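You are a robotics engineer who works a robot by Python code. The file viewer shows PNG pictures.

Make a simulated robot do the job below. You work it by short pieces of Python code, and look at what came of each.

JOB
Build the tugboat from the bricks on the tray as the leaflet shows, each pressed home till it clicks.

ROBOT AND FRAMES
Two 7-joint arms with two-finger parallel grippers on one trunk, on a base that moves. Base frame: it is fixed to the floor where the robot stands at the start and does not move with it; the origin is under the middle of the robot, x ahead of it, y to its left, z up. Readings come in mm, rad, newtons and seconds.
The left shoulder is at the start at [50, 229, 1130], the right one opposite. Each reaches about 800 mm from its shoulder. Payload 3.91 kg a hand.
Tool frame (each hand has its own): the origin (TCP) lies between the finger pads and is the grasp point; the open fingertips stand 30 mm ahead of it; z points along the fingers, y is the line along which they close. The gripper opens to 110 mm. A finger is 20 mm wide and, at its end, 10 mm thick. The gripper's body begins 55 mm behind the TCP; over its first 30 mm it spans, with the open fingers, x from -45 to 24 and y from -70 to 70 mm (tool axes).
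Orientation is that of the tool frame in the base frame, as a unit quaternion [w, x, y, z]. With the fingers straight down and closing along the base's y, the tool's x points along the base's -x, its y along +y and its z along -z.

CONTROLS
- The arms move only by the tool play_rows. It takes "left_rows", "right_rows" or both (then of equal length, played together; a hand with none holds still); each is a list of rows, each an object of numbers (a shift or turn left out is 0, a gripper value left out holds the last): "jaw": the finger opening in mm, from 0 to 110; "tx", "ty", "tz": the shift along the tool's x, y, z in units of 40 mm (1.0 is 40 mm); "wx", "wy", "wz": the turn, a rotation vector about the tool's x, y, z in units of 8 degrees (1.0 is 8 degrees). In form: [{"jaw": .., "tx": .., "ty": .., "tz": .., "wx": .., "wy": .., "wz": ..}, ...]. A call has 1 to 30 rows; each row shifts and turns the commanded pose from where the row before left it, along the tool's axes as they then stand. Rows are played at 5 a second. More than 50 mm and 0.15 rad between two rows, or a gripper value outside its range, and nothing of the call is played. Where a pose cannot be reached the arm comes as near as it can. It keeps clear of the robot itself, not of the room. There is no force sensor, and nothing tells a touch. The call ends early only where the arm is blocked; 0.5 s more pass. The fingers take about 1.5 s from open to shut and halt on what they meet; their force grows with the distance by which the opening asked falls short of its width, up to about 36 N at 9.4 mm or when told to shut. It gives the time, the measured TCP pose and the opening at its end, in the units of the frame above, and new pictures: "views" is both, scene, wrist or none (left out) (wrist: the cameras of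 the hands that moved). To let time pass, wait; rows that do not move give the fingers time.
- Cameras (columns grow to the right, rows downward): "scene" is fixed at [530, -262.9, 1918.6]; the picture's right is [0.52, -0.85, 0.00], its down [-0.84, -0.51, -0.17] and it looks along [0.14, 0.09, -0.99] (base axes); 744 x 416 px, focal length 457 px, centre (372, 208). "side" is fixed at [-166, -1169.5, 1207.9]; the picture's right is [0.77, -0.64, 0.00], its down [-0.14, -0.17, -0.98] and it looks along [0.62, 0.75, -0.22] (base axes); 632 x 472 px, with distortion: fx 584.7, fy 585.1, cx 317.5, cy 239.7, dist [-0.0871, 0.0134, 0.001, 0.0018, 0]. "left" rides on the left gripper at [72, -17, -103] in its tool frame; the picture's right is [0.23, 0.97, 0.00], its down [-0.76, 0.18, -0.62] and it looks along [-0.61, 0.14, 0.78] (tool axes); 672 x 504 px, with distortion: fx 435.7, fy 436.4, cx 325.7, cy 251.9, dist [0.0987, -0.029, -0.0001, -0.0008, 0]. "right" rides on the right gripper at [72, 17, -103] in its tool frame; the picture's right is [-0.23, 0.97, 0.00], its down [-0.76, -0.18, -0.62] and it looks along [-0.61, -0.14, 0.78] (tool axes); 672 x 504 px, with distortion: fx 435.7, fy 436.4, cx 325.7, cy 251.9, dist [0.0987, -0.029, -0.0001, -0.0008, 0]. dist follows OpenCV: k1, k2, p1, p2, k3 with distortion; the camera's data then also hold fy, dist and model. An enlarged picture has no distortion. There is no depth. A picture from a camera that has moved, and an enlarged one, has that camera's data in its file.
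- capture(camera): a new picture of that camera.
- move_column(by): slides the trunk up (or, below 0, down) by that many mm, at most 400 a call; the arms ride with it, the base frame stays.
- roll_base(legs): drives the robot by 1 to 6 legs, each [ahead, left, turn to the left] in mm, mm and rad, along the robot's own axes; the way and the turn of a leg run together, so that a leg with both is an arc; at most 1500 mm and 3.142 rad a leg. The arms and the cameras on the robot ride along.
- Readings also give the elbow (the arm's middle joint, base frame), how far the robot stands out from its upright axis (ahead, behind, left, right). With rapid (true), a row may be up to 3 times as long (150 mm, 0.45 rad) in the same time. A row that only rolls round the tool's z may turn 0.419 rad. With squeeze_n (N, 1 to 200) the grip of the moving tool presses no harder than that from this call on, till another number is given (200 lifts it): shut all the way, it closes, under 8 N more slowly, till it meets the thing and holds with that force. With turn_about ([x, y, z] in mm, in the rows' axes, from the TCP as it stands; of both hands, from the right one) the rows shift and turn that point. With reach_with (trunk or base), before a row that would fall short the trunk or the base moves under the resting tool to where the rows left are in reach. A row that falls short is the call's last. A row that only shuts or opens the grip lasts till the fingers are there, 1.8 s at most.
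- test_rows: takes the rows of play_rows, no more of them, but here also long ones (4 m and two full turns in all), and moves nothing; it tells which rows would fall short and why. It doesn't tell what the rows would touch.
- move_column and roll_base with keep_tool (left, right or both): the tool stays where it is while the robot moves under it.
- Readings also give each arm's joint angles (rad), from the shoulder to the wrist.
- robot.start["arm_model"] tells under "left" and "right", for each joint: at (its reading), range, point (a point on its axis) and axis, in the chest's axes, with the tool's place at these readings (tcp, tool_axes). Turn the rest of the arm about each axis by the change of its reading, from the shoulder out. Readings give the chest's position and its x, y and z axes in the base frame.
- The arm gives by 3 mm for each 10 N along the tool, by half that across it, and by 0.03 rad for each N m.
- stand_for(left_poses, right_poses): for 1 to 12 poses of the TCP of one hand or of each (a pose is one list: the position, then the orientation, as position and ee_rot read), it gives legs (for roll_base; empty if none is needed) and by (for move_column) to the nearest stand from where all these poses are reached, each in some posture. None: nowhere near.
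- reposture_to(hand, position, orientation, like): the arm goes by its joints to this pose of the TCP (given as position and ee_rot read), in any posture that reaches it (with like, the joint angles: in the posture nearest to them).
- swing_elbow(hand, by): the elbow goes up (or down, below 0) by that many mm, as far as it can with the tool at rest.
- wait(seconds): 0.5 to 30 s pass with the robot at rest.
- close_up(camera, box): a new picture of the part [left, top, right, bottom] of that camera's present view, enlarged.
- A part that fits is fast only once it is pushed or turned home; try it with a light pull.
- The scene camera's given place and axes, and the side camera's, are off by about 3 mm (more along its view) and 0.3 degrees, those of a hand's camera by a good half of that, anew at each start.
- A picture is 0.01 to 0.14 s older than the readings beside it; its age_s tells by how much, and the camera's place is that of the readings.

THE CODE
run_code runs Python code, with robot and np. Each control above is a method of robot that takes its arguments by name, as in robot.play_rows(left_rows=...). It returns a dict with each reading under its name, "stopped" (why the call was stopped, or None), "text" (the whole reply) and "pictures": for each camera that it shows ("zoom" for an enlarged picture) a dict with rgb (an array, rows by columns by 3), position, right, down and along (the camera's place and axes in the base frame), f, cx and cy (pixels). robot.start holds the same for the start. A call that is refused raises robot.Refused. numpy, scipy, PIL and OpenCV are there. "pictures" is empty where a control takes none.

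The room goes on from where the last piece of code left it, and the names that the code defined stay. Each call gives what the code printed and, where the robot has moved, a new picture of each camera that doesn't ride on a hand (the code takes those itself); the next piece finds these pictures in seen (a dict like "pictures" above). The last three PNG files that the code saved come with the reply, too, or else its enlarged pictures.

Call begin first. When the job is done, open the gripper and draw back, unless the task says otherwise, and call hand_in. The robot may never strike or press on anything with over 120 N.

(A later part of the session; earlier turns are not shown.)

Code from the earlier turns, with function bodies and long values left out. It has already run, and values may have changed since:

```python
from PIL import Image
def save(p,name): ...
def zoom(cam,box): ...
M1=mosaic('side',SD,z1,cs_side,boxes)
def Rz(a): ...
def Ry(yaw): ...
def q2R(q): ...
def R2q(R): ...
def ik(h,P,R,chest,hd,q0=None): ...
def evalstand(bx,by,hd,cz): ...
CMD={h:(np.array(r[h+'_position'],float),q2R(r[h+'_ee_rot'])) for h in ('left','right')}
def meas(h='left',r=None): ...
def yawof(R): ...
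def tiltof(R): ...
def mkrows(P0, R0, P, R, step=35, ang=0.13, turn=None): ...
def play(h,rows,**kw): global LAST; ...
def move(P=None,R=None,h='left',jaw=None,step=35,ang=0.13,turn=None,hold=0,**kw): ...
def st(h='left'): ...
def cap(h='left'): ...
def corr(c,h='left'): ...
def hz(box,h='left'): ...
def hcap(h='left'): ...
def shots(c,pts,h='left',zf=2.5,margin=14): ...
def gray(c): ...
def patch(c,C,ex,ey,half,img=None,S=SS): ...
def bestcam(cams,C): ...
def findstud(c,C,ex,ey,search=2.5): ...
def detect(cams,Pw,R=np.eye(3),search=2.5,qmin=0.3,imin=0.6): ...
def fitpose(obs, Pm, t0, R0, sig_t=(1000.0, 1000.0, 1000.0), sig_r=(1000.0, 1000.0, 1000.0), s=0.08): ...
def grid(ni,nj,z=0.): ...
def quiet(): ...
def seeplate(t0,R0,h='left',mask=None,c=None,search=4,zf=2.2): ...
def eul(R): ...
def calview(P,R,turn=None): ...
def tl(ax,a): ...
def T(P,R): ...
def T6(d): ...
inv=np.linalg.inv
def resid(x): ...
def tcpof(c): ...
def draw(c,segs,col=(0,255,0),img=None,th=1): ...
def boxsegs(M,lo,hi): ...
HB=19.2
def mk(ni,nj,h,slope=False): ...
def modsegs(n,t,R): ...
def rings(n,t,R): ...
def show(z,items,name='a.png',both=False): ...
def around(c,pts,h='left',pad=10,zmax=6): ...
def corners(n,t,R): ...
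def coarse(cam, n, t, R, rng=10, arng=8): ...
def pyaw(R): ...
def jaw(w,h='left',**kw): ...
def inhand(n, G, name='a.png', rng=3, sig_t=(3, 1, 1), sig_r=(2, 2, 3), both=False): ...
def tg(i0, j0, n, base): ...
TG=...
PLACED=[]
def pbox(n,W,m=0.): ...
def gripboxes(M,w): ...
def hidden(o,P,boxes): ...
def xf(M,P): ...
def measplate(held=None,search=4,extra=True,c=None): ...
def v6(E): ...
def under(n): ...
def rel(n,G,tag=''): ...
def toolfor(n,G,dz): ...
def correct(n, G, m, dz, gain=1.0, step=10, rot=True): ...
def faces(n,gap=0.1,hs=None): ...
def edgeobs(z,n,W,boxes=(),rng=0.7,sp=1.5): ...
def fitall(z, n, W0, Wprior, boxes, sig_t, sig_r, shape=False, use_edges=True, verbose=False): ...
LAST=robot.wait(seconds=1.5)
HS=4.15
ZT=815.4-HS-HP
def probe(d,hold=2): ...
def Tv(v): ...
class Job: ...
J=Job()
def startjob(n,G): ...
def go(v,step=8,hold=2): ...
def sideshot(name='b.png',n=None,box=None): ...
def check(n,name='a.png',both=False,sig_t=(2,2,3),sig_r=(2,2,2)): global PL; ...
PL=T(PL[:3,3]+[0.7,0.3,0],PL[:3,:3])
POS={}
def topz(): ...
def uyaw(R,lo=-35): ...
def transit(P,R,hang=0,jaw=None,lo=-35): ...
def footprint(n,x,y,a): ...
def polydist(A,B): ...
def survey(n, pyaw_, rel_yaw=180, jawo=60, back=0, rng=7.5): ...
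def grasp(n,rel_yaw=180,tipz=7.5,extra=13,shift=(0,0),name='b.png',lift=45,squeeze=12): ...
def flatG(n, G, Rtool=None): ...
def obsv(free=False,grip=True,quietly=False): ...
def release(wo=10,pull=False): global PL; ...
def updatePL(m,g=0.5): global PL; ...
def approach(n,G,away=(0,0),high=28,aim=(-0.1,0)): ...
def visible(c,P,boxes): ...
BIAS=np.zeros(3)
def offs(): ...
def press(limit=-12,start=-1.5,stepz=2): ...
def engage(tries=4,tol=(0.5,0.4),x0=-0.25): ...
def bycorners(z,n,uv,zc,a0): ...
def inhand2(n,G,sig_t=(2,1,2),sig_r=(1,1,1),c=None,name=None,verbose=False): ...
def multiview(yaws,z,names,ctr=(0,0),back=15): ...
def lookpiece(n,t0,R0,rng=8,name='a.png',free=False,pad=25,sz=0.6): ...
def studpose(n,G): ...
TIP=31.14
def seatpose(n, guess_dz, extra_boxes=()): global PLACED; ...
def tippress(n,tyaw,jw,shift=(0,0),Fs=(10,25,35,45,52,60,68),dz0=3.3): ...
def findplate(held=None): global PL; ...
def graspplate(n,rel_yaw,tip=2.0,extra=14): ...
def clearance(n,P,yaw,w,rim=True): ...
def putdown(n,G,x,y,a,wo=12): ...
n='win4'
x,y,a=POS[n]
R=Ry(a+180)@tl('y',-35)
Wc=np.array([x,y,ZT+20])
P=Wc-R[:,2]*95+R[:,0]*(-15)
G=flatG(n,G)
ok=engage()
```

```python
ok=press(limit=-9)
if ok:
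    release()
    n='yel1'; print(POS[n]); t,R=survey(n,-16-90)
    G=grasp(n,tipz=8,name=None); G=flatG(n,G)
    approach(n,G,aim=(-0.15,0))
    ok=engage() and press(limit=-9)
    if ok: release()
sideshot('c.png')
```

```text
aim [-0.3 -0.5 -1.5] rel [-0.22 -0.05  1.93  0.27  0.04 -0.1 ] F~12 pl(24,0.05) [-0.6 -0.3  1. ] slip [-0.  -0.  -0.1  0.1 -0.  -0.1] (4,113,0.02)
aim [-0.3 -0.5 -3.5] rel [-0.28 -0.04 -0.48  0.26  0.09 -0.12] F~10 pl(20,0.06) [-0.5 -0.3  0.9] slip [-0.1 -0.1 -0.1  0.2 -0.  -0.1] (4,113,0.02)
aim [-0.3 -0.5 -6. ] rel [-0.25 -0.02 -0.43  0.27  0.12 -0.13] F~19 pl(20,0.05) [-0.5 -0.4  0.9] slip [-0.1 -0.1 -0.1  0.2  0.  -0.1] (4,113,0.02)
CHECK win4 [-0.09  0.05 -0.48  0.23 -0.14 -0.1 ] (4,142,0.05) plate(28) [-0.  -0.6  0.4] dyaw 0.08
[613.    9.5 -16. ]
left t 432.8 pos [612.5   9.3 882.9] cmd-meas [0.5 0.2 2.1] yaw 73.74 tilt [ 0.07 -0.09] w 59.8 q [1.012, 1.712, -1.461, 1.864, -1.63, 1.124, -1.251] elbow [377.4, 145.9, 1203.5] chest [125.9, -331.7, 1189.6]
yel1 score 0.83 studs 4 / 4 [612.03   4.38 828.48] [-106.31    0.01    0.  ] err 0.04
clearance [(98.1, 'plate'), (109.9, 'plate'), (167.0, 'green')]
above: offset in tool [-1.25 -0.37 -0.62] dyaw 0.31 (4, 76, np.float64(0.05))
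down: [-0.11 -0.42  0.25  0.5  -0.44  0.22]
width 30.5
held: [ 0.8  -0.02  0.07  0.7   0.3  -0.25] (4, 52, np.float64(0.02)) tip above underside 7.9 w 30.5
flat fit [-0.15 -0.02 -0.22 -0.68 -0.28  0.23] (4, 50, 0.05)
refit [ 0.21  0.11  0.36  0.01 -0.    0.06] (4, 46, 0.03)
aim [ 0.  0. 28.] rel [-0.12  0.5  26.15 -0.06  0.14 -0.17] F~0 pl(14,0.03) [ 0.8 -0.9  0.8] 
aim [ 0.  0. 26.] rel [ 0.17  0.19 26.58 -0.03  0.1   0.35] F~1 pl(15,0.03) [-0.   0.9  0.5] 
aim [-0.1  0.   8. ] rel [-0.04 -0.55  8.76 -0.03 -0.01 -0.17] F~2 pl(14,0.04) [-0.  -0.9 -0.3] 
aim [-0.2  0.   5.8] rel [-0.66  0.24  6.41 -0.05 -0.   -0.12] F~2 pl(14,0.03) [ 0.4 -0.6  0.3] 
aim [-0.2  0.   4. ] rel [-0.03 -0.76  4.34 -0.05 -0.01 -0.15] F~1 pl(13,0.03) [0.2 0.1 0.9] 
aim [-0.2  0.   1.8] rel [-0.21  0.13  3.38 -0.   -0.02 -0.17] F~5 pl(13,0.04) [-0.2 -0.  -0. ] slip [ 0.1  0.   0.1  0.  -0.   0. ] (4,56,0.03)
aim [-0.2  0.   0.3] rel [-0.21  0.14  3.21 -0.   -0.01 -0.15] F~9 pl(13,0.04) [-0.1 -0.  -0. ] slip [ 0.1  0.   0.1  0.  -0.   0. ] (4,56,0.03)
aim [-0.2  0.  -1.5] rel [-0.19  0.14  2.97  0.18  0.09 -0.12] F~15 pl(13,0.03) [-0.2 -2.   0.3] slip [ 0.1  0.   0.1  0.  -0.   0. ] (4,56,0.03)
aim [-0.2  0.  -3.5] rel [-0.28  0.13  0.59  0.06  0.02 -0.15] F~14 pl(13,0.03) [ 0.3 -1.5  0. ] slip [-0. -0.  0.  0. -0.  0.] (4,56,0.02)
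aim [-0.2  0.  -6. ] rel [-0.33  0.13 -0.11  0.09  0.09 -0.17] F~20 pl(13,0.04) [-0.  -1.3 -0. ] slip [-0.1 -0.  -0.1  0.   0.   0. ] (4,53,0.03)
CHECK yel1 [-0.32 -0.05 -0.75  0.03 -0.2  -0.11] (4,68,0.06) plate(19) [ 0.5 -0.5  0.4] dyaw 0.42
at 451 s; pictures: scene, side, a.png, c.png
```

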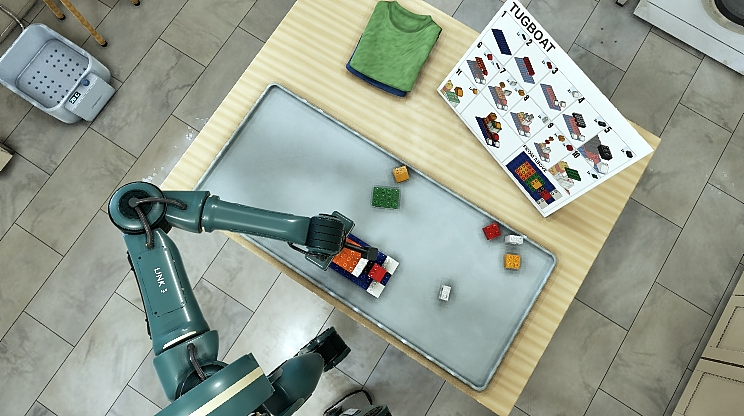

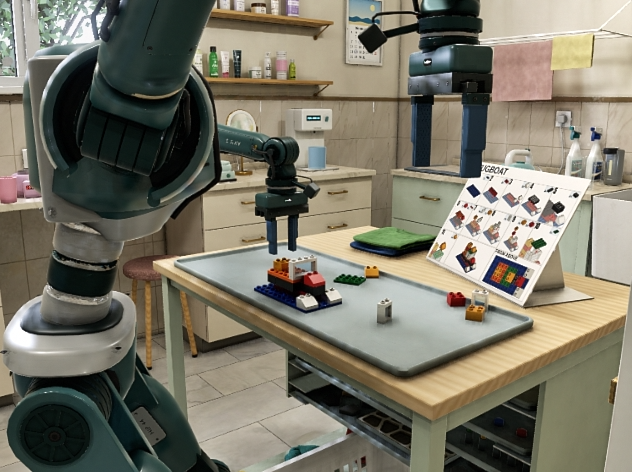

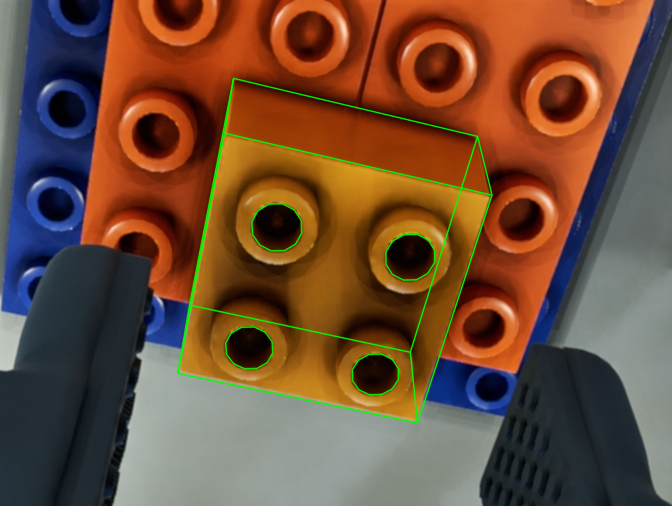

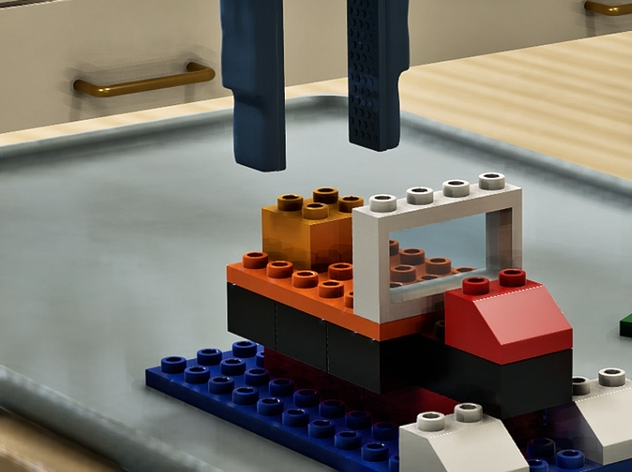

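```python
n='winB'; print(POS[n]); t,R=survey(n,14,jawo=50)
G=grasp(n,tipz=7.5,extra=14,name='b.png',lift=45); G=flatG(n,G)
s=zoom('side',[335,255,440,334]); save(s,'c.png')
```

```text
[ 610.  -427.5   14. ]
left t 456.1 pos [ 611.3 -429.1  901.2] cmd-meas [-1.3  1.6  1.2] yaw -165.86 tilt [-0.13  0.1 ] w 50.3 q [1.155, 0.497, -1.307, 1.58, -1.932, 1.628, 1.7] elbow [559.3, -134.8, 1078.6] chest [125.7, -331.7, 1189.1]
winB score 0.86 studs 2 / 2 [ 610.21 -426.96  847.36] [15.12 -0.    0.  ] err 0.01
clearance [(97.9, 'plate'), (135.0, 'yel2'), (137.9, 'plate')]
above: offset in tool [-2.07 -0.33 -0.81] dyaw 0.14 (2, 84, np.float64(0.05))
down: [-0.89 -1.42  0.46 -0.03  0.06 -0.3 ]
width 15.0
held: [-0.71  0.16  1.43  0.17  0.32  0.03] (2, 45, np.float64(0.03)) tip above underside 6.1 w 15.0
flat fit [-0.29 -0.08 -0.22 -0.17 -0.32  0.37] (1, 51, 0.03)
at 461 s; pictures: scene, side, a.png, b.png, c.png
```

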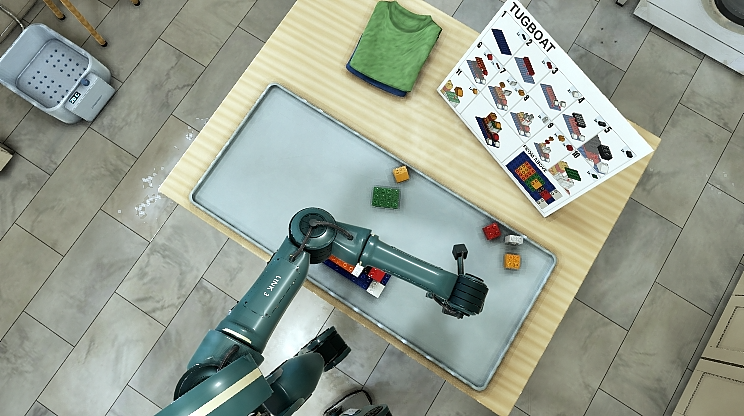

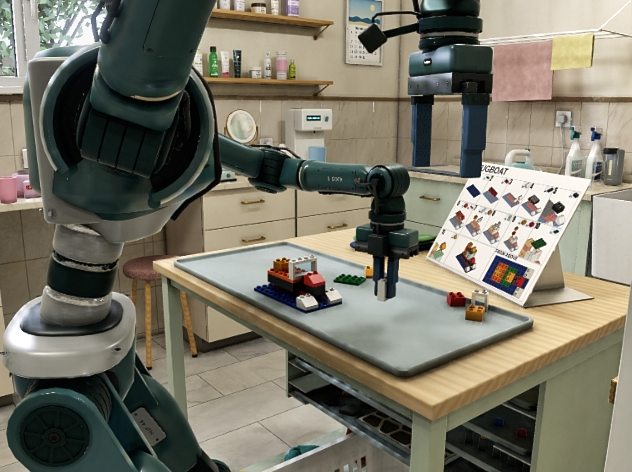

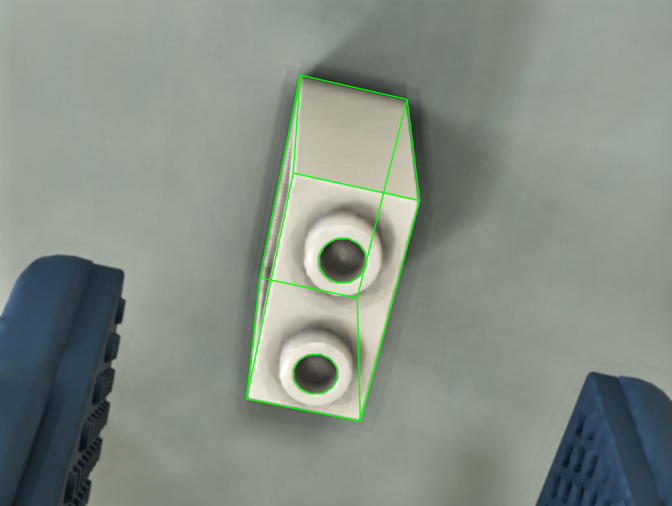

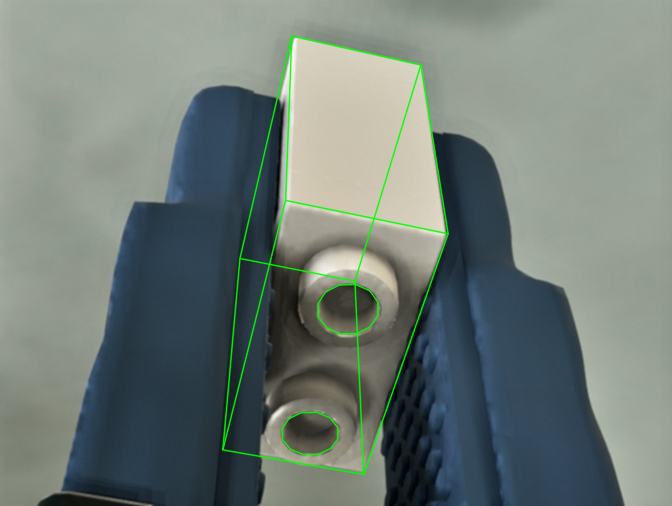

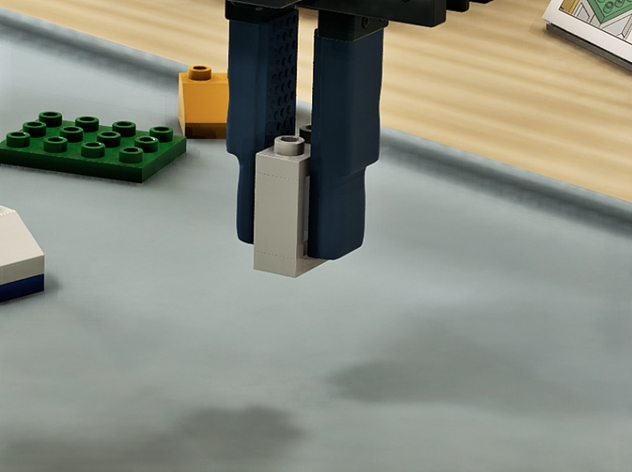

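```python
def inhand2(n,G,sig_t=(2,1,2),sig_r=(1,1,1),c=None,name=None,verbose=False):
    c=c or hcap(); M=tcpof(c); W=M@G; z=around(c,corners(n,W[:3,3],W[:3,:3]),pad=12)
    for k in ('position','right','down','along'): z[k]=c[k]
    t1,R1,b=coarse(z,n,W[:3,3],W[:3,:3],rng=3,arng=2)
    W0=T(t1,R1) if np.linalg.norm(t1-W[:3,3])>0.8 and b[0]>0.45 else W
    boxes=gripboxes(M,LAST['left_width']-0.6)
    for k in PLACED:
        if (PL@TG[k])[2,3]>(W@under(n))[2,3]+6:
            Wb,lo,hi=pbox(k,PL@TG[k]); boxes.append((Wb,lo-[0,0,0],hi+[1.5,1.5,2]))
    Wn,i=fitall(z,n,W0,W,boxes,sig_t,sig_r,verbose=verbose)
    if name: show(z,[(n,Wn[:3,3],Wn[:3,:3])],name)
    i['z']=z
    return inv(M)@Wn,i
def approach(n,G,away=(0,0),high=28,aim=(-0.1,0),mids=(14,)):
    startjob(n,G); W=toolfor(n,G,high); away=np.array(away,float); J.aim=np.array(aim,float)
    transit(W[:3,3]+PL[:3,:3]@np.r_[away,0]+BIAS,W[:3,:3],hang=(G@under(n))[2,3]-30); J.v=np.r_[away,high,0,0,0]
    Gn,i=inhand2(n,G,sig_r=(.05,.05,1)); print('refit',v6(inv(G)@Gn).round(2),(i['ns'],i['ne'],round(float(i['ee']),2))); J.G0=Gn.copy(); J.G=Gn.copy()
    obsv(True,grip=False)
    for dz in ([high-2] if not away.any() else [high-2,*mids]):
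        go([*away,dz]); E=obsv(True,grip=False)
        if E[2]>dz+2.5: raise RuntimeError('held up')
    go([*(away*.5+J.aim*.5),8]); obsv(True,grip=False)
    go([*J.aim,5.8]); obsv(True,grip=False)
approach(n,G,away=(-2.5,0),aim=(-0.4,0),high=50,mids=(36,20))
ok=engage(tol=(0.6,0.45))
sideshot('c.png'); show(J.z,[(n,(J.m['M']@J.G)[:3,3],(J.m['M']@J.G)[:3,:3])])
```

```text
refit [ 0.09  0.01  0.13  0.02 -0.02 -0.09] (2, 52, 0.03)
aim [-2.5  0.  50. ] rel [-1.07  0.32 48.21 -0.09  0.27 -0.1 ] F~0 pl(14,0.05) [ 0.8 -0.5  1.1] 
aim [-2.5  0.  48. ] rel [-2.82 -0.5  48.31  0.21 -0.17 -0.05] F~1 pl(14,0.05) [ 0.3 -1.7  0.3] 
aim [-2.5  0.  36. ] rel [-3.   -0.13 35.76  0.19 -0.17 -0.1 ] F~-1 pl(13,0.04) [ 0.2  0.1 -0.2] 
aim [-2.5  0.  20. ] rel [-3.86 -0.8  20.46  0.2  -0.18 -0.06] F~1 pl(14,0.05) [0.5 1.2 0.3] 
aim [-1.4  0.   8. ] rel [-2.72 -0.57  7.59  0.2  -0.17 -0.08] F~-1 pl(15,0.05) [ 0.2 -0.4  0.3] 
aim [-0.4  0.   5.8] rel [-0.43  0.28  5.29 -0.18 -0.07  0.23] F~-1 pl(10,0.04) [ 1.2 -0.   0.6] 
aim [-0.4  0.   4. ] rel [-0.24  0.34  3.9  -0.16 -0.07  0.21] F~-0 pl(13,0.05) [0.3 0.1 0.6] 
aim [-0.4  0.   1.8] rel [-0.57  0.    2.63 -0.15 -0.05 -0.06] F~4 pl(11,0.05) [2.  1.9 1.7] slip [-0.4 -0.1 -0.5  0.   0.  -0.3] (2,13,0.09)
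aim [-0.4  0.   0.3] rel [-0.64  0.01  2.3  -0.14 -0.04 -0.04] F~9 pl(10,0.05) [2.  1.9 1.8] slip [-0.5 -0.1 -0.6  0.   0.  -0.3] (2,10,0.05)
at 473 s; pictures: scene, side, c.png, a.png
```

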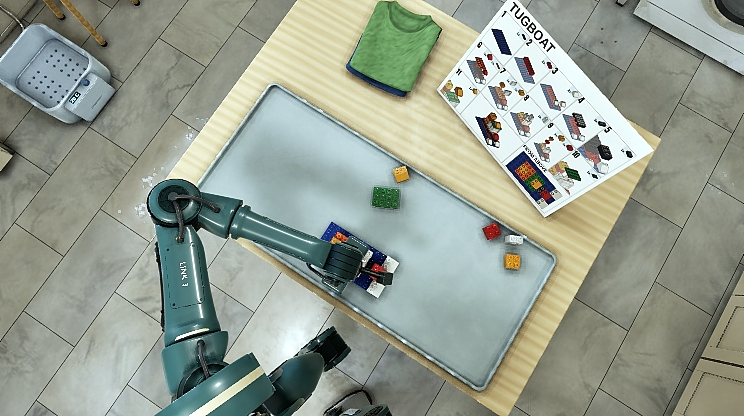

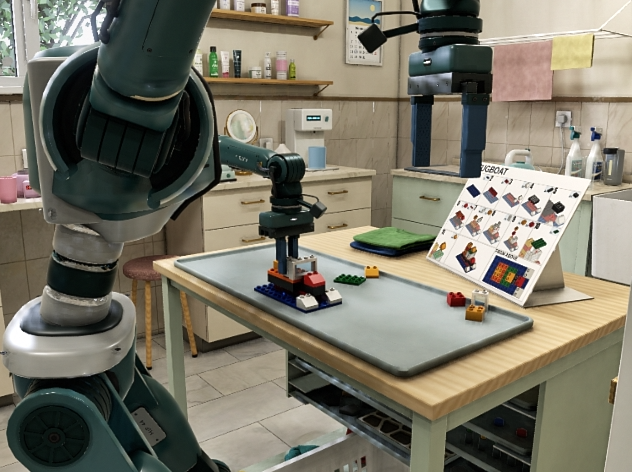

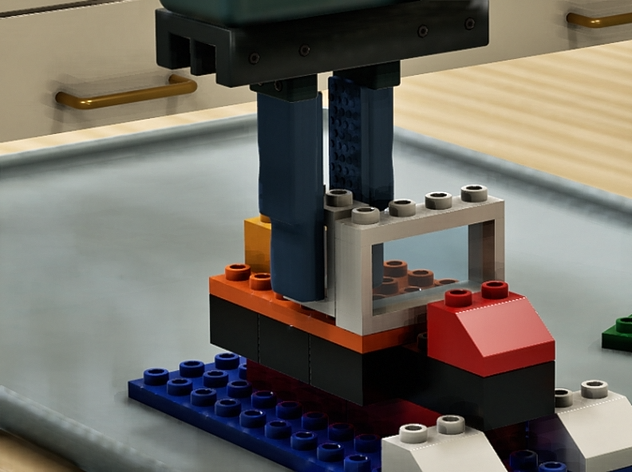

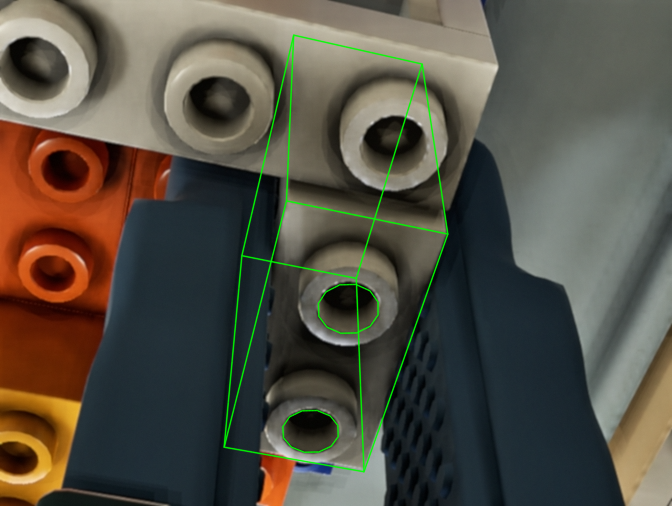

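```python
def pressfix(aims=(-1.2,-2.7,-4.2,-5.7)):
    J.G=J.G0.copy(); z0=obsv(grip=False)[2]
    for dz in aims:
        go([*J.aim,dz]); E=obsv(grip=False)
        if E[2]<z0-2.2: break
    else: return False
    go([*J.aim,dz-2]); obsv(grip=False); obsv(); J.G=J.G0.copy(); return True
def release(wo=10,up=32):
    go([*J.aim,0],step=4)
    jaw(min(110,LAST['left_width']+wo)); move(CMD['left'][0]+[0,0,8],step=6); move(CMD['left'][0]+[0,0,up-8],step=12,hold=2)
    PLACED.append(J.n); E,m=check(J.n,sig_r=(.2,.2,2))
    updatePL(m); return E
ok=pressfix()
if ok: release(wo=9,up=48)
sideshot('c.png')
```

```text
aim [-0.4  0.   0.3] rel [-0.18  0.15  2.88 -0.15 -0.04  0.23] F~9 pl(10,0.05) [2.  1.9 1.8] 
aim [-0.4  0.  -1.2] rel [-0.18  0.14  1.47 -0.09 -0.05  0.23] F~9 pl(11,0.04) [1.  0.3 0.4] 
aim [-0.4  0.  -2.7] rel [-0.15  0.16  0.04 -0.13 -0.05  0.25] F~9 pl(10,0.05) [1.7 0.6 0.4] 
aim [-0.4  0.  -4.7] rel [-0.15  0.16  0.03 -0.11 -0.05  0.25] F~16 pl(11,0.05) [1.7 0.6 0.4] 
aim [-0.4  0.  -4.7] rel [-0.45  0.82 -0.27  0.94  0.04 -0.08] F~16 pl(11,0.05) [1.7 0.6 0.4] FREE slip [-0.2 -0.1 -0.3  1.1  0.1 -0.3] (2,4,0.03)
CHECK winB [ 0.04  0.18  0.17 -0.08 -0.15  0.06] (2,47,0.09) plate(14) [0.1 0.7 0.8] dyaw 0.11
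at 478 s; pictures: scene, side, a.png, c.png
```

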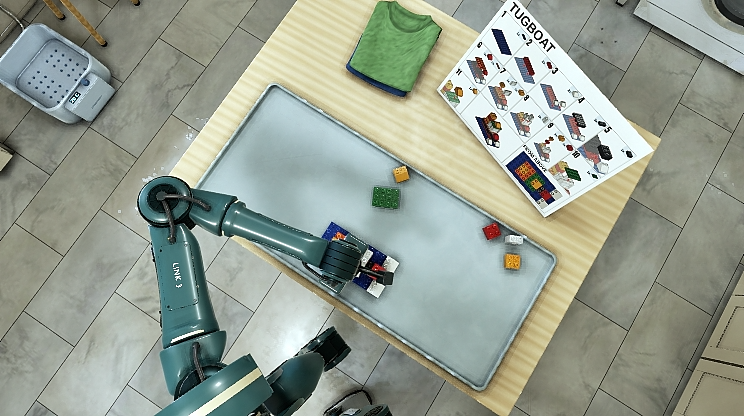

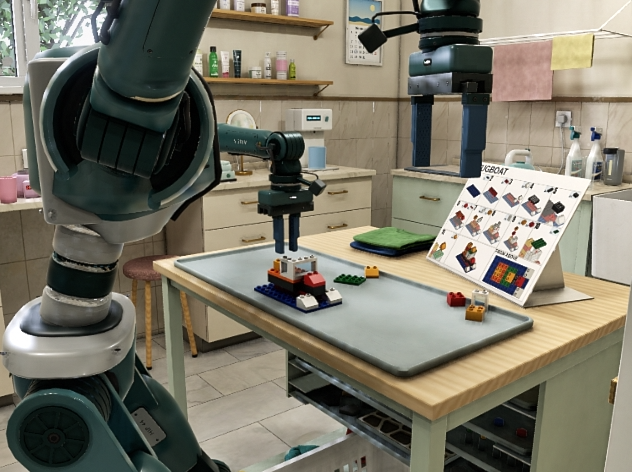

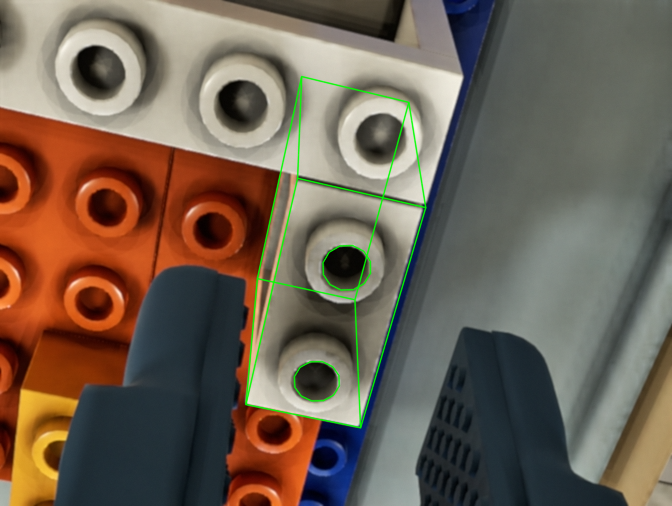

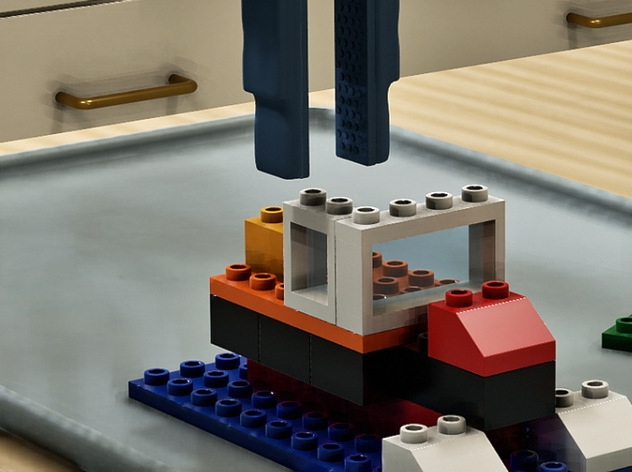

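```python
move([600,-300,1010],step=30,hold=2); st()
d=Rz(24.6)@np.array([-3,-120,0]); print(d)
r=robot.roll_base(legs=[[float(d[0]),float(d[1]),0]]); LAST=r; print(r['text'])
CMD['left']=meas(); CMD['right']=meas('right')
n='winA'; x,y,a=POS[n]; print(POS[n])
t,R=survey(n,a,jawo=50)
c=hcap(); z=hz([130,0,530,300]); save(z,'b.png')
```

```text
left t 480.0 pos [ 601.5 -298.9 1007.9] cmd-meas [-1.5 -1.1  2.1] yaw 89.19 tilt [-0.08  0.08] w 23.6 q [1.318, 0.929, -1.23, 1.974, -1.656, 1.756, -0.143] elbow [543.9, -11.2, 1145.5] chest [125.9, -330.5, 1188.3]
[  47.22598674 -110.35717546    0.        ]
t: 481.9
left_position: [599.2, -420.3, 1007.5]
left_ee_rot: [0.0, -0.702, 0.712, 0.001]
left_width: 23.6
left_joint angles: [1.318, 0.93, -1.23, 1.976, -1.658, 1.754, -0.143]
left_elbow: [540.3, -127.7, 1145.5]
right_position: [358.2, -870.2, 1166.4]
right_ee_rot: [0.0, 0.213, 0.977, 0.001]
right_width: 110.0
right_joint angles: [-0.349, 2.311, 0.567, 1.923, -0.888, 1.429, -2.496]
right_elbow: [62.7, -918.4, 1385.4]
trunk travel left (down, up): [-408.0, 95.0]
robot x, y, heading: [126.6, -448.1, -0.432]
stands out: [489.0, 295.0, 534.0, 526.0]
chest position: [122.8, -451.7, 1188.4]
chest axes: [[0.9088, -0.4171, 0.0], [0.4171, 0.9088, 0.0003], [-0.0001, -0.0002, 1.0]]
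[ 802.  -506.5  -65. ]
left t 484.7 pos [ 801.  -506.1  901.2] cmd-meas [ 1.  -0.4  1.2] yaw 114.91 tilt [0.03 0.25] w 49.7 q [1.339, 0.274, -1.318, 0.564, -1.852, 1.484, -0.431] elbow [561.7, -326.3, 1125.0] chest [122.9, -451.8, 1188.5]
winA score 0.68 studs 2 / 2 [ 803.71 -506.54  847.54] [-66.97   0.     0.  ] err 0.03
at 485 s; pictures: scene, side, a.png, b.png
```

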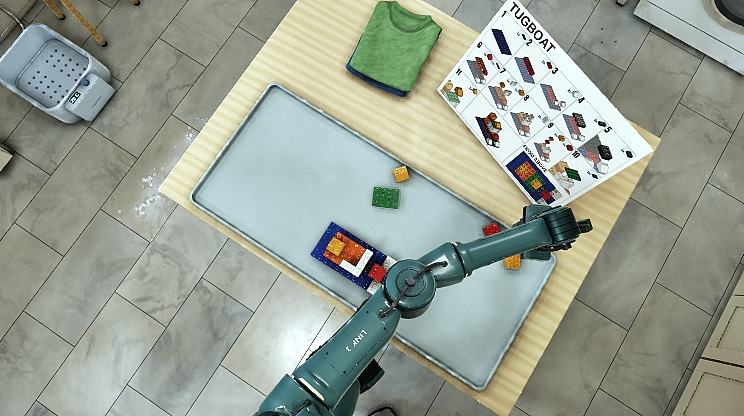

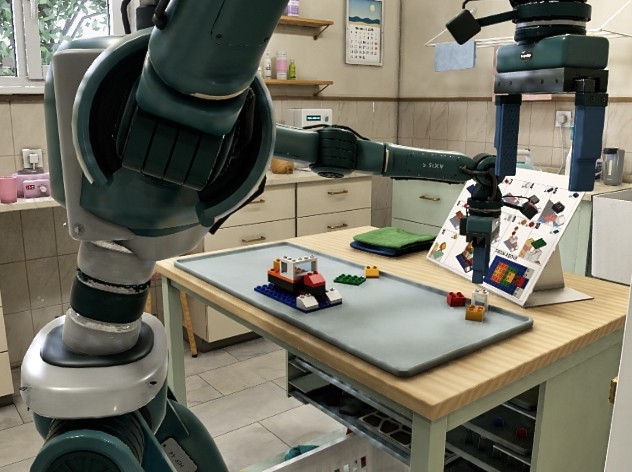

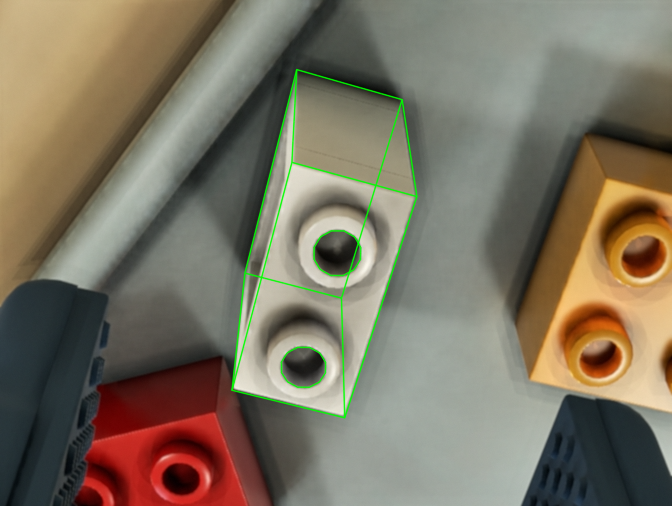

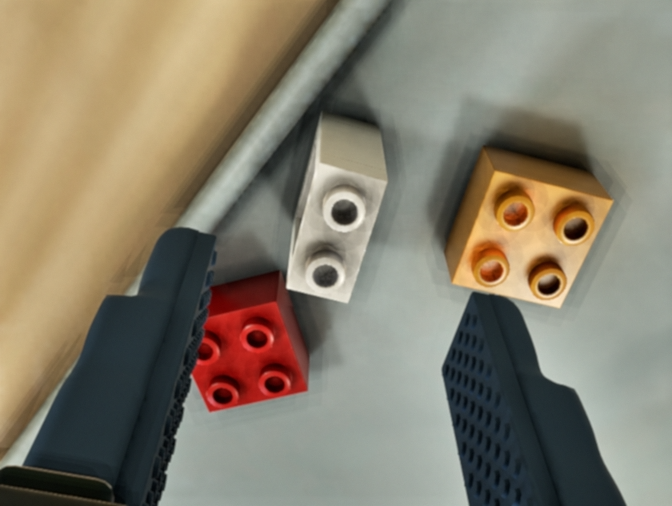

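```python
for k in ('yel2',):
    x,y,a=POS[k]; t,R,z=lookpiece(k,np.array([x,y,ZT+HB+HS]),Rz(a),name=None); POS[k]=np.array([t[0],t[1],pyaw(R)])
x,y,a=POS['winA']; NORIM=True
print(clearance('winA',[x,y],a+180,28))
print(robot.test_rows(left_rows=mkrows(*CMD['left'],[x,y,ZT+30+16],Ry(a+180),step=10))['text'])
x,y,a=POS['red22']; print(POS['red22'],POS['yel2'])
quiet()
```

```text
yel2 score 0.57 studs 4 / 4 [ 757.59 -529.49  828.  ] [24.42 -0.01 -0.  ] err 0.03
[(10.2, 'yel2'), (19.1, 'red22'), (29.6, 'red22')]
every row is in reach
[ 797.  -454.5  -35. ] [ 757.58911261 -529.49085732   24.42313947]
at 485 s; pictures: scene, side, q.png
```

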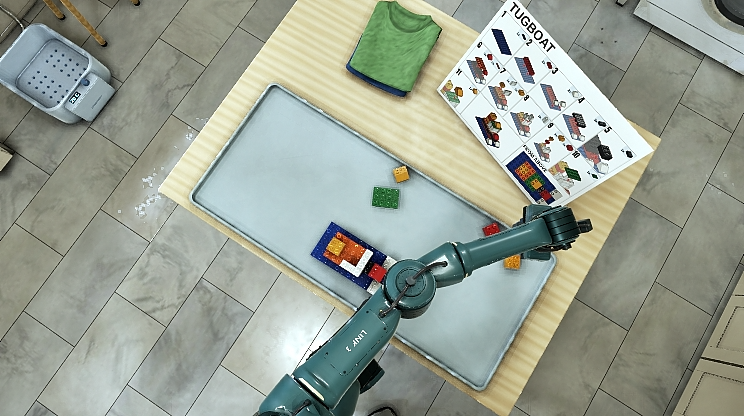

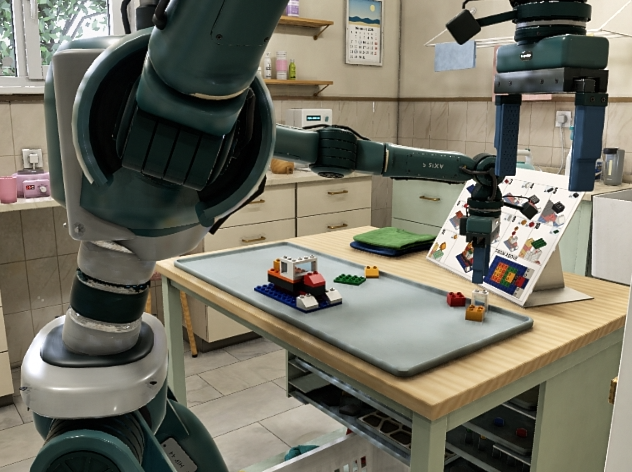

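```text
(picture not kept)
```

```python
n='winA'; NORIM=True
G=grasp(n,tipz=18,extra=13,shift=(-2.5,0),name='b.png',lift=50); NORIM=False; st()
G=flatG(n,G)
s=zoom('side',[430,245,535,324]); save(s,'c.png')
```

```text
clearance [(9.8, 'yel2'), (16.9, 'red22'), (28.5, 'red22')]
above: offset in tool [ 1.    1.47 -0.49] dyaw 0.13 (2, 90, np.float64(0.06))
down: [-0.76  0.29 -0.06 -0.22 -0.05 -0.05]
width 14.4
held: [-0.35  0.15  0.5   0.13  0.24  0.34] (2, 60, np.float64(0.07)) tip above underside 17.5 w 14.4
left t 490.0 pos [ 802.  -506.5  903.5] cmd-meas [-0.23  0.77 -0.31] yaw 113.26 tilt [0.06 0.1 ] w 14.4 q [1.347, 0.271, -1.325, 0.552, -1.843, 1.484, -0.469] elbow [562.3, -331.4, 1124.5] chest [123.0, -451.9, 1188.4]
flat fit [-0.27 -0.06 -0.38 -0.11 -0.22  0.09] (2, 56, 0.05)
at 490 s; pictures: scene, side, b.png, c.png
```

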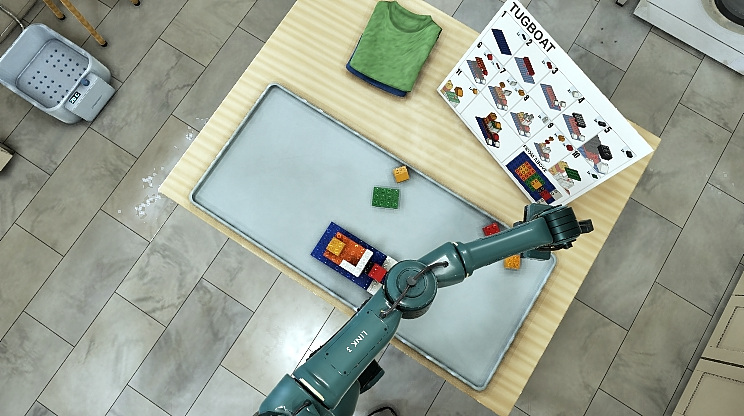

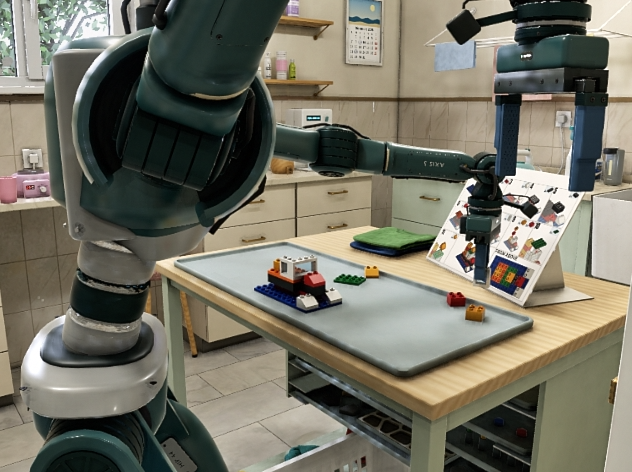

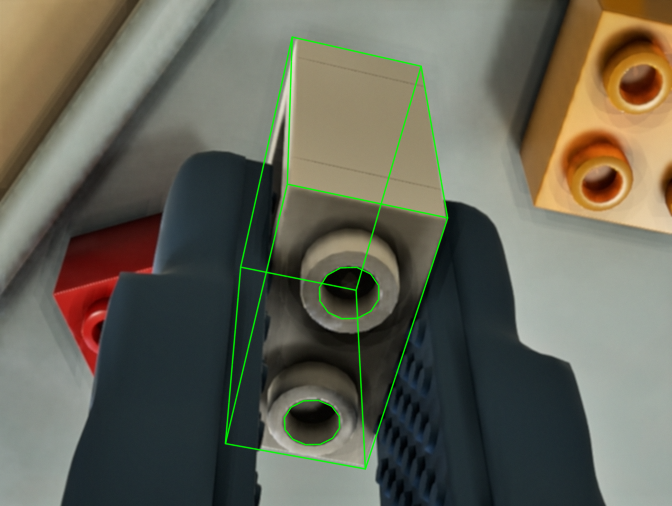

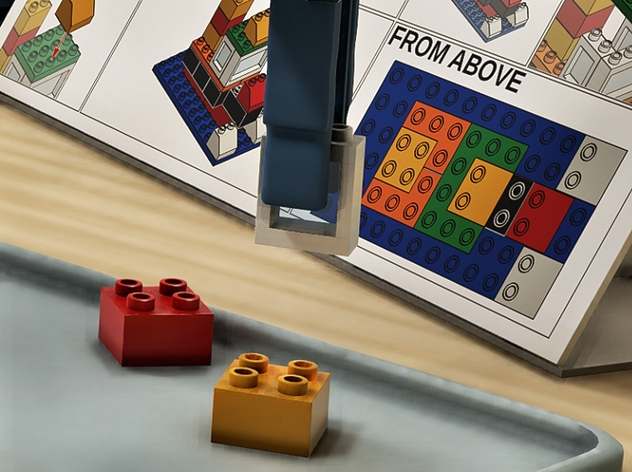

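```python
def engage(tries=4,tol=(0.5,0.4),x0=-0.25,grip=True):
    for k in range(tries):
        go([*J.aim,4.0]); E=obsv(grip=False)
        go([*J.aim,1.8]); E=obsv(grip=grip)
        e=E[:2]-[x0,0]
        if abs(e[0])<tol[0] and abs(e[1])<tol[1] and E[2]<3.95: break
        go([*J.aim,6]); J.aim=J.aim-np.clip(0.7*e,-0.8,0.8); go([*J.aim,6]); obsv(grip=False)
    else: print('NOT CENTRED'); return False
    go([*J.aim,0.3]); obsv(grip=grip); return True
approach(n,G,away=(-2.5,0),aim=(-0.4,0),high=50,mids=(36,20)); st()
ok=engage(tol=(0.5,0.45),grip=False)
if ok: ok=pressfix()
if ok: release(wo=9,up=38)
sideshot('c.png')
```

```text
refit [ 0.32  0.04  0.5  -0.01 -0.01 -0.17] (2, 50, 0.03)
aim [-2.5  0.  50. ] rel [-2.89 -2.2  49.56 -0.1   0.03  0.04] F~0 pl(13,0.05) [ 1.5 -0.2  0. ] 
aim [-2.5  0.  48. ] rel [-2.36  0.54 48.37 -0.09  0.03  0.06] F~1 pl(13,0.05) [ 1.6 -1.7  0.7] 
aim [-2.5  0.  36. ] rel [-2.4   0.7  35.01 -0.14  0.03  0.07] F~-2 pl(11,0.04) [ 1.5  0.1 -0.5] 
aim [-2.5  0.  20. ] rel [-1.32  1.01 19.89 -0.14  0.02  0.12] F~-0 pl(11,0.05) [ 0.3 -0.8  0.1] 
aim [-1.4  0.   8. ] rel [-1.55  0.45  8.39 -0.15 -0.01  0.11] F~1 pl(11,0.04) [-0.2 -1.2  0.9] 
aim [-0.4  0.   5.8] rel [-0.18  0.02  6.36 -0.16  0.02  0.12] F~2 pl(12,0.08) [ 0.9 -0.2 -1.2] 
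left t 498.9 pos [ 589.3 -201.6  909.6] cmd-meas [ 1.68 -0.68  0.68] yaw 89.03 tilt [0.16 0.16] w 14.4 q [1.009, 1.607, -1.33, 2.08, -1.717, 1.283, -0.66] elbow [399.6, 13.0, 1190.2] chest [122.9, -451.8, 1188.4]
aim [-0.4  0.   4. ] rel [-0.65 -0.36  4.51  0.09 -0.36 -0.46] F~2 pl(12,0.05) [ 2.5 -0.3  0.6] 
aim [-0.4  0.   1.8] rel [-0.05  0.11  3.47  0.2  -0.46 -0.46] F~6 pl(13,0.08) [0.  0.5 1.4] 
aim [-0.4  0.   0.3] rel [ 0.03  0.14  2.62  0.17 -0.4  -0.39] F~8 pl(11,0.07) [ 1.6 -0.7  0.2] 
aim [-0.4  0.   0.3] rel [ 0.03  0.14  2.62  0.17 -0.4  -0.4 ] F~8 pl(11,0.07) [ 1.6 -0.7  0.2] 
aim [-0.4  0.  -1.2] rel [ 0.    0.14  1.12  0.18 -0.39 -0.44] F~8 pl(12,0.08) [0.4 0.6 0.5] 
aim [-0.4  0.  -2.7] rel [-0.04  0.1   0.45  0.26 -0.47 -0.43] F~10 pl(12,0.08) [0.5 0.6 0.6] 
aim [-0.4  0.  -4.2] rel [-0.03  0.11  0.43  0.29 -0.36 -0.44] F~15 pl(13,0.08) [-0.1  0.6  0.9] 
aim [-0.4  0.  -5.7] rel [-0.03  0.13  0.41  0.29 -0.2  -0.38] F~20 pl(12,0.09) [-0.2  0.4 -0.6] 
aim [-0.4  0.  -7.7] rel [-0.    0.17  0.44  0.35  0.02 -0.36] F~27 pl(12,0.05) [0.9 0.5 0.5] 
aim [-0.4  0.  -7.7] rel [-0.29  0.09  0.03  0.35  0.01 -0.49] F~27 pl(12,0.06) [0.9 0.5 0.5] slip [-0.3 -0.1 -0.4  0.   0.  -0.1] (2,7,0.05)
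CHECK winA [-0.51 -0.21 -0.61 -0.02 -0.11 -0.51] (2,46,0.08) plate(16) [-0.2  0.1  1. ] dyaw 0.03
at 508 s; pictures: scene, side, a.png, c.png
```

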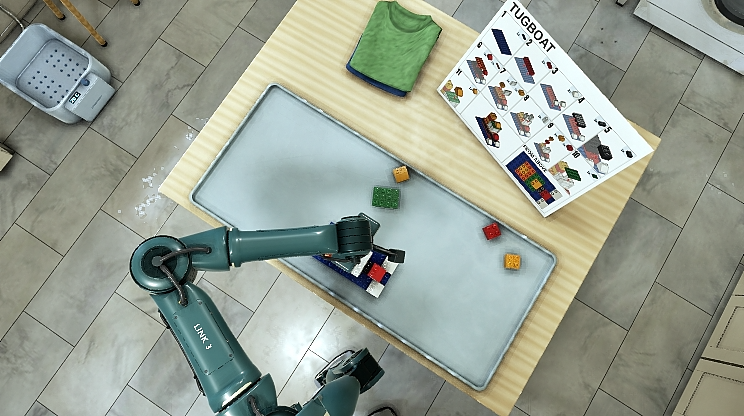

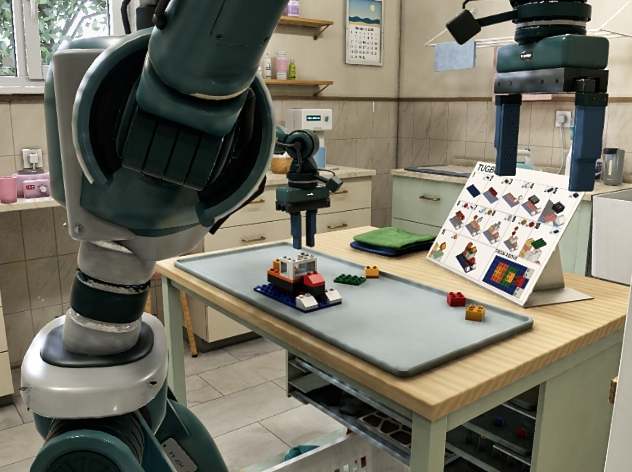

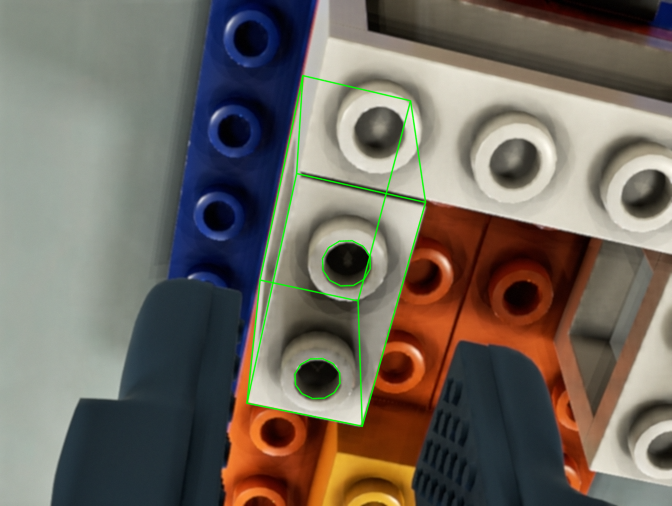

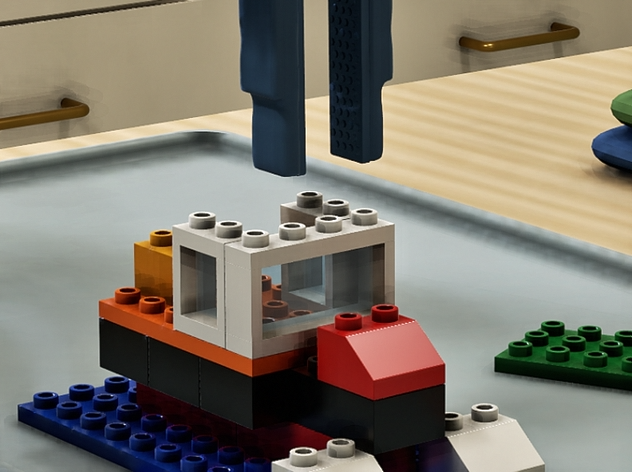

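```python
n='red22'; t,R=survey(n,-35,jawo=56)
c=hcap(); z=around(c,corners(n,t,R),pad=70)
M=T([t[0],t[1],ZT+7+TIP],Ry(pyaw(R)+180))
im=draw(z,boxsegs(M,(-10,20.5,26),(10,31,TIP))+boxsegs(M,(-10,-31,26),(10,-20.5,TIP))); Image.fromarray(im).save('a.png')
print(clearance(n,t,pyaw(R)+180,41))
```

```text
left t 512.4 pos [ 798.5 -453.3  883.6] cmd-meas [-1.5 -1.2  1.4] yaw 145.09 tilt [ 0.29 -0.21] w 55.6 q [1.265, 0.469, -1.297, 0.801, -1.859, 1.471, 0.129] elbow [565.0, -267.6, 1107.1] chest [123.6, -451.6, 1186.8]
red22 score 0.58 studs 4 / 4 [ 794.95 -454.04  827.59] [-36.66  -0.01   0.  ] err 0.05
[(1.6, 'rim'), (29.6, 'yel2'), (31.6, 'rim')]
at 512 s; pictures: scene, side, a.png
```

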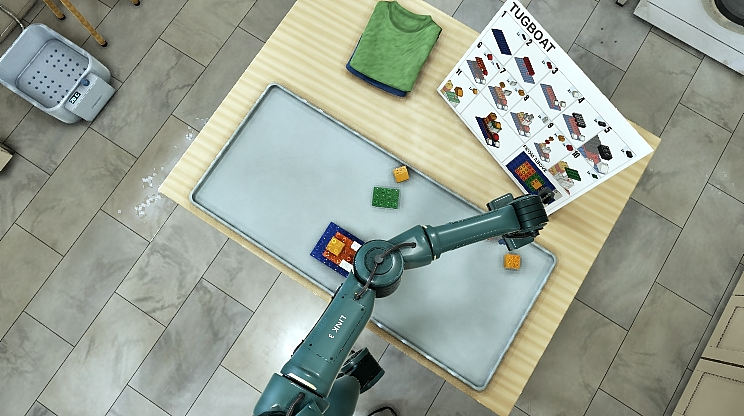

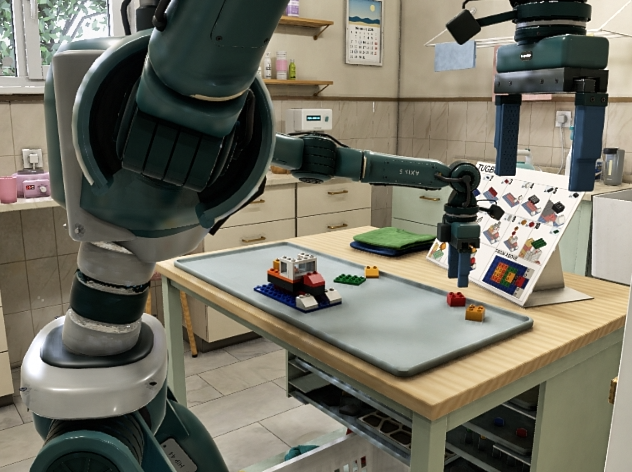

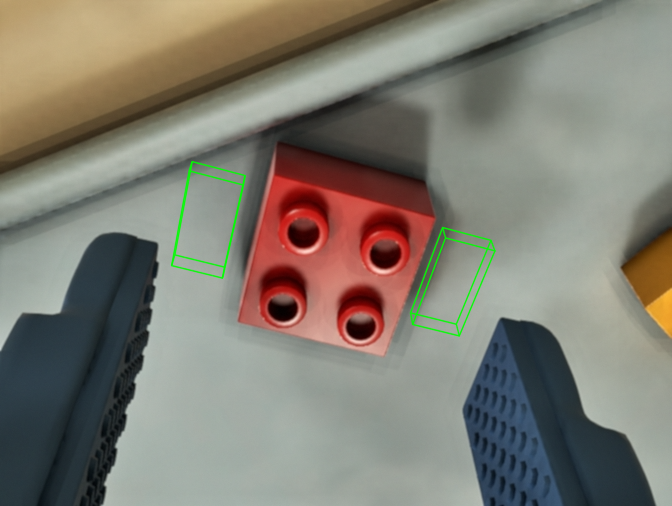

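```python
G=grasp(n,tipz=9.5,extra=9,shift=(-2,0),name=None); G=flatG(n,G)
approach(n,G,aim=(-0.2,0))
ok=engage() and press(limit=-9)
if ok: release()
sideshot('c.png')
```

```text
clearance [(3.2, 'rim'), (29.6, 'yel2'), (33.2, 'rim')]
above: offset in tool [-0.37  1.44 -0.36] dyaw -0.02 (4, 77, np.float64(0.13))
down: [ 0.15  0.12 -0.68  0.1   0.13 -0.01]
width 30.5
held: [ 0.13 -0.06 -0.61  0.37  0.46  0.01] (4, 54, np.float64(0.06)) tip above underside 10.1 w 30.5
flat fit [-0.27 -0.06 -0.42 -0.36 -0.43  0.16] (4, 54, 0.09)
refit [ 0.39  0.11  0.62 -0.    0.03  0.02] (4, 51, 0.05)
aim [ 0.  0. 28.] rel [ 1.69 -0.19 26.43  0.11  0.42 -0.19] F~0 pl(14,0.05) [1.1 0.1 0.9] 
aim [ 0.  0. 26.] rel [-0.58 -0.11 26.63 -0.03 -0.31 -0.14] F~1 pl(13,0.06) [0.7 0.1 0.3] 
aim [-0.1  0.   8. ] rel [-0.2   0.08  8.97 -0.31 -0.28  0.23] F~2 pl(10,0.04) [-1.1  1.2  0. ] 
aim [-0.2  0.   5.8] rel [-1.09 -0.44  6.9  -0.26 -0.32  0.29] F~3 pl(12,0.06) [ 1.1  0.4 -0.8] 
aim [-0.2  0.   4. ] rel [-1.16  0.28  4.44  0.17 -0.09 -0.25] F~1 pl(12,0.05) [0.8 0.6 0.5] 
aim [-0.2  0.   1.8] rel [-1.04  0.08  4.17  0.15 -0.12 -0.2 ] F~8 pl(11,0.05) [ 0.4  1.5 -0.2] slip [0.1 0.  0.1 0.  0.  0. ] (4,57,0.03)
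aim [ 0.4 -0.1  6. ] rel [ 0.31 -0.18  7.31  0.16 -0.02 -0.22] F~4 pl(11,0.06) [-0.5  0.5 -0.4] 
aim [ 0.4 -0.1  4. ] rel [ 0.43 -0.08  4.82  0.16 -0.03 -0.23] F~2 pl(11,0.06) [0.4 0.8 0.1] 
aim [ 0.4 -0.1  1.8] rel [-0.03  0.16  3.75  0.19  0.03 -0.27] F~6 pl(11,0.05) [0.7 0.4 0.2] slip [ 0.1  0.   0.2  0.   0.1 -0. ] (4,54,0.04)
aim [ 0.4 -0.1  0.3] rel [-0.02  0.17  3.59  0.23  0.05 -0.27] F~10 pl(11,0.06) [0.7 0.5 0.2] slip [ 0.1  0.   0.2  0.   0.1 -0. ] (4,55,0.04)
aim [ 0.4 -0.1 -1.5] rel [-0.01  0.18  3.34  0.29  0.09 -0.3 ] F~15 pl(11,0.05) [0.8 0.5 0.2] slip [ 0.1  0.   0.2  0.   0.1 -0. ] (4,57,0.04)
aim [ 0.4 -0.1 -3.5] rel [-0.48  0.3   1.6   0.6   1.22 -0.46] F~16 pl(11,0.06) [-0.4  1.2 -0.7] FREE slip [ 0.1  0.   0.2  0.3  1.2 -0.2] (4,36,0.04)
aim [ 0.4 -0.1 -5.5] rel [ 0.23  0.53  0.91  0.88  0.27 -0.44] F~19 pl(11,0.06) [ 1.3 -0.5 -1.2] FREE slip [ 0.5  0.1  0.7  0.6  0.3 -0.2] (4,54,0.05)
aim [ 0.4 -0.1 -7.5] rel [ 0.19  0.52  0.84  0.88  0.34 -0.42] F~26 pl(11,0.06) [ 1.3 -0.5 -1.2] slip [ 0.4  0.1  0.7  0.6  0.3 -0.2] (4,56,0.05)
at 532 s; pictures: scene, side, c.png
```

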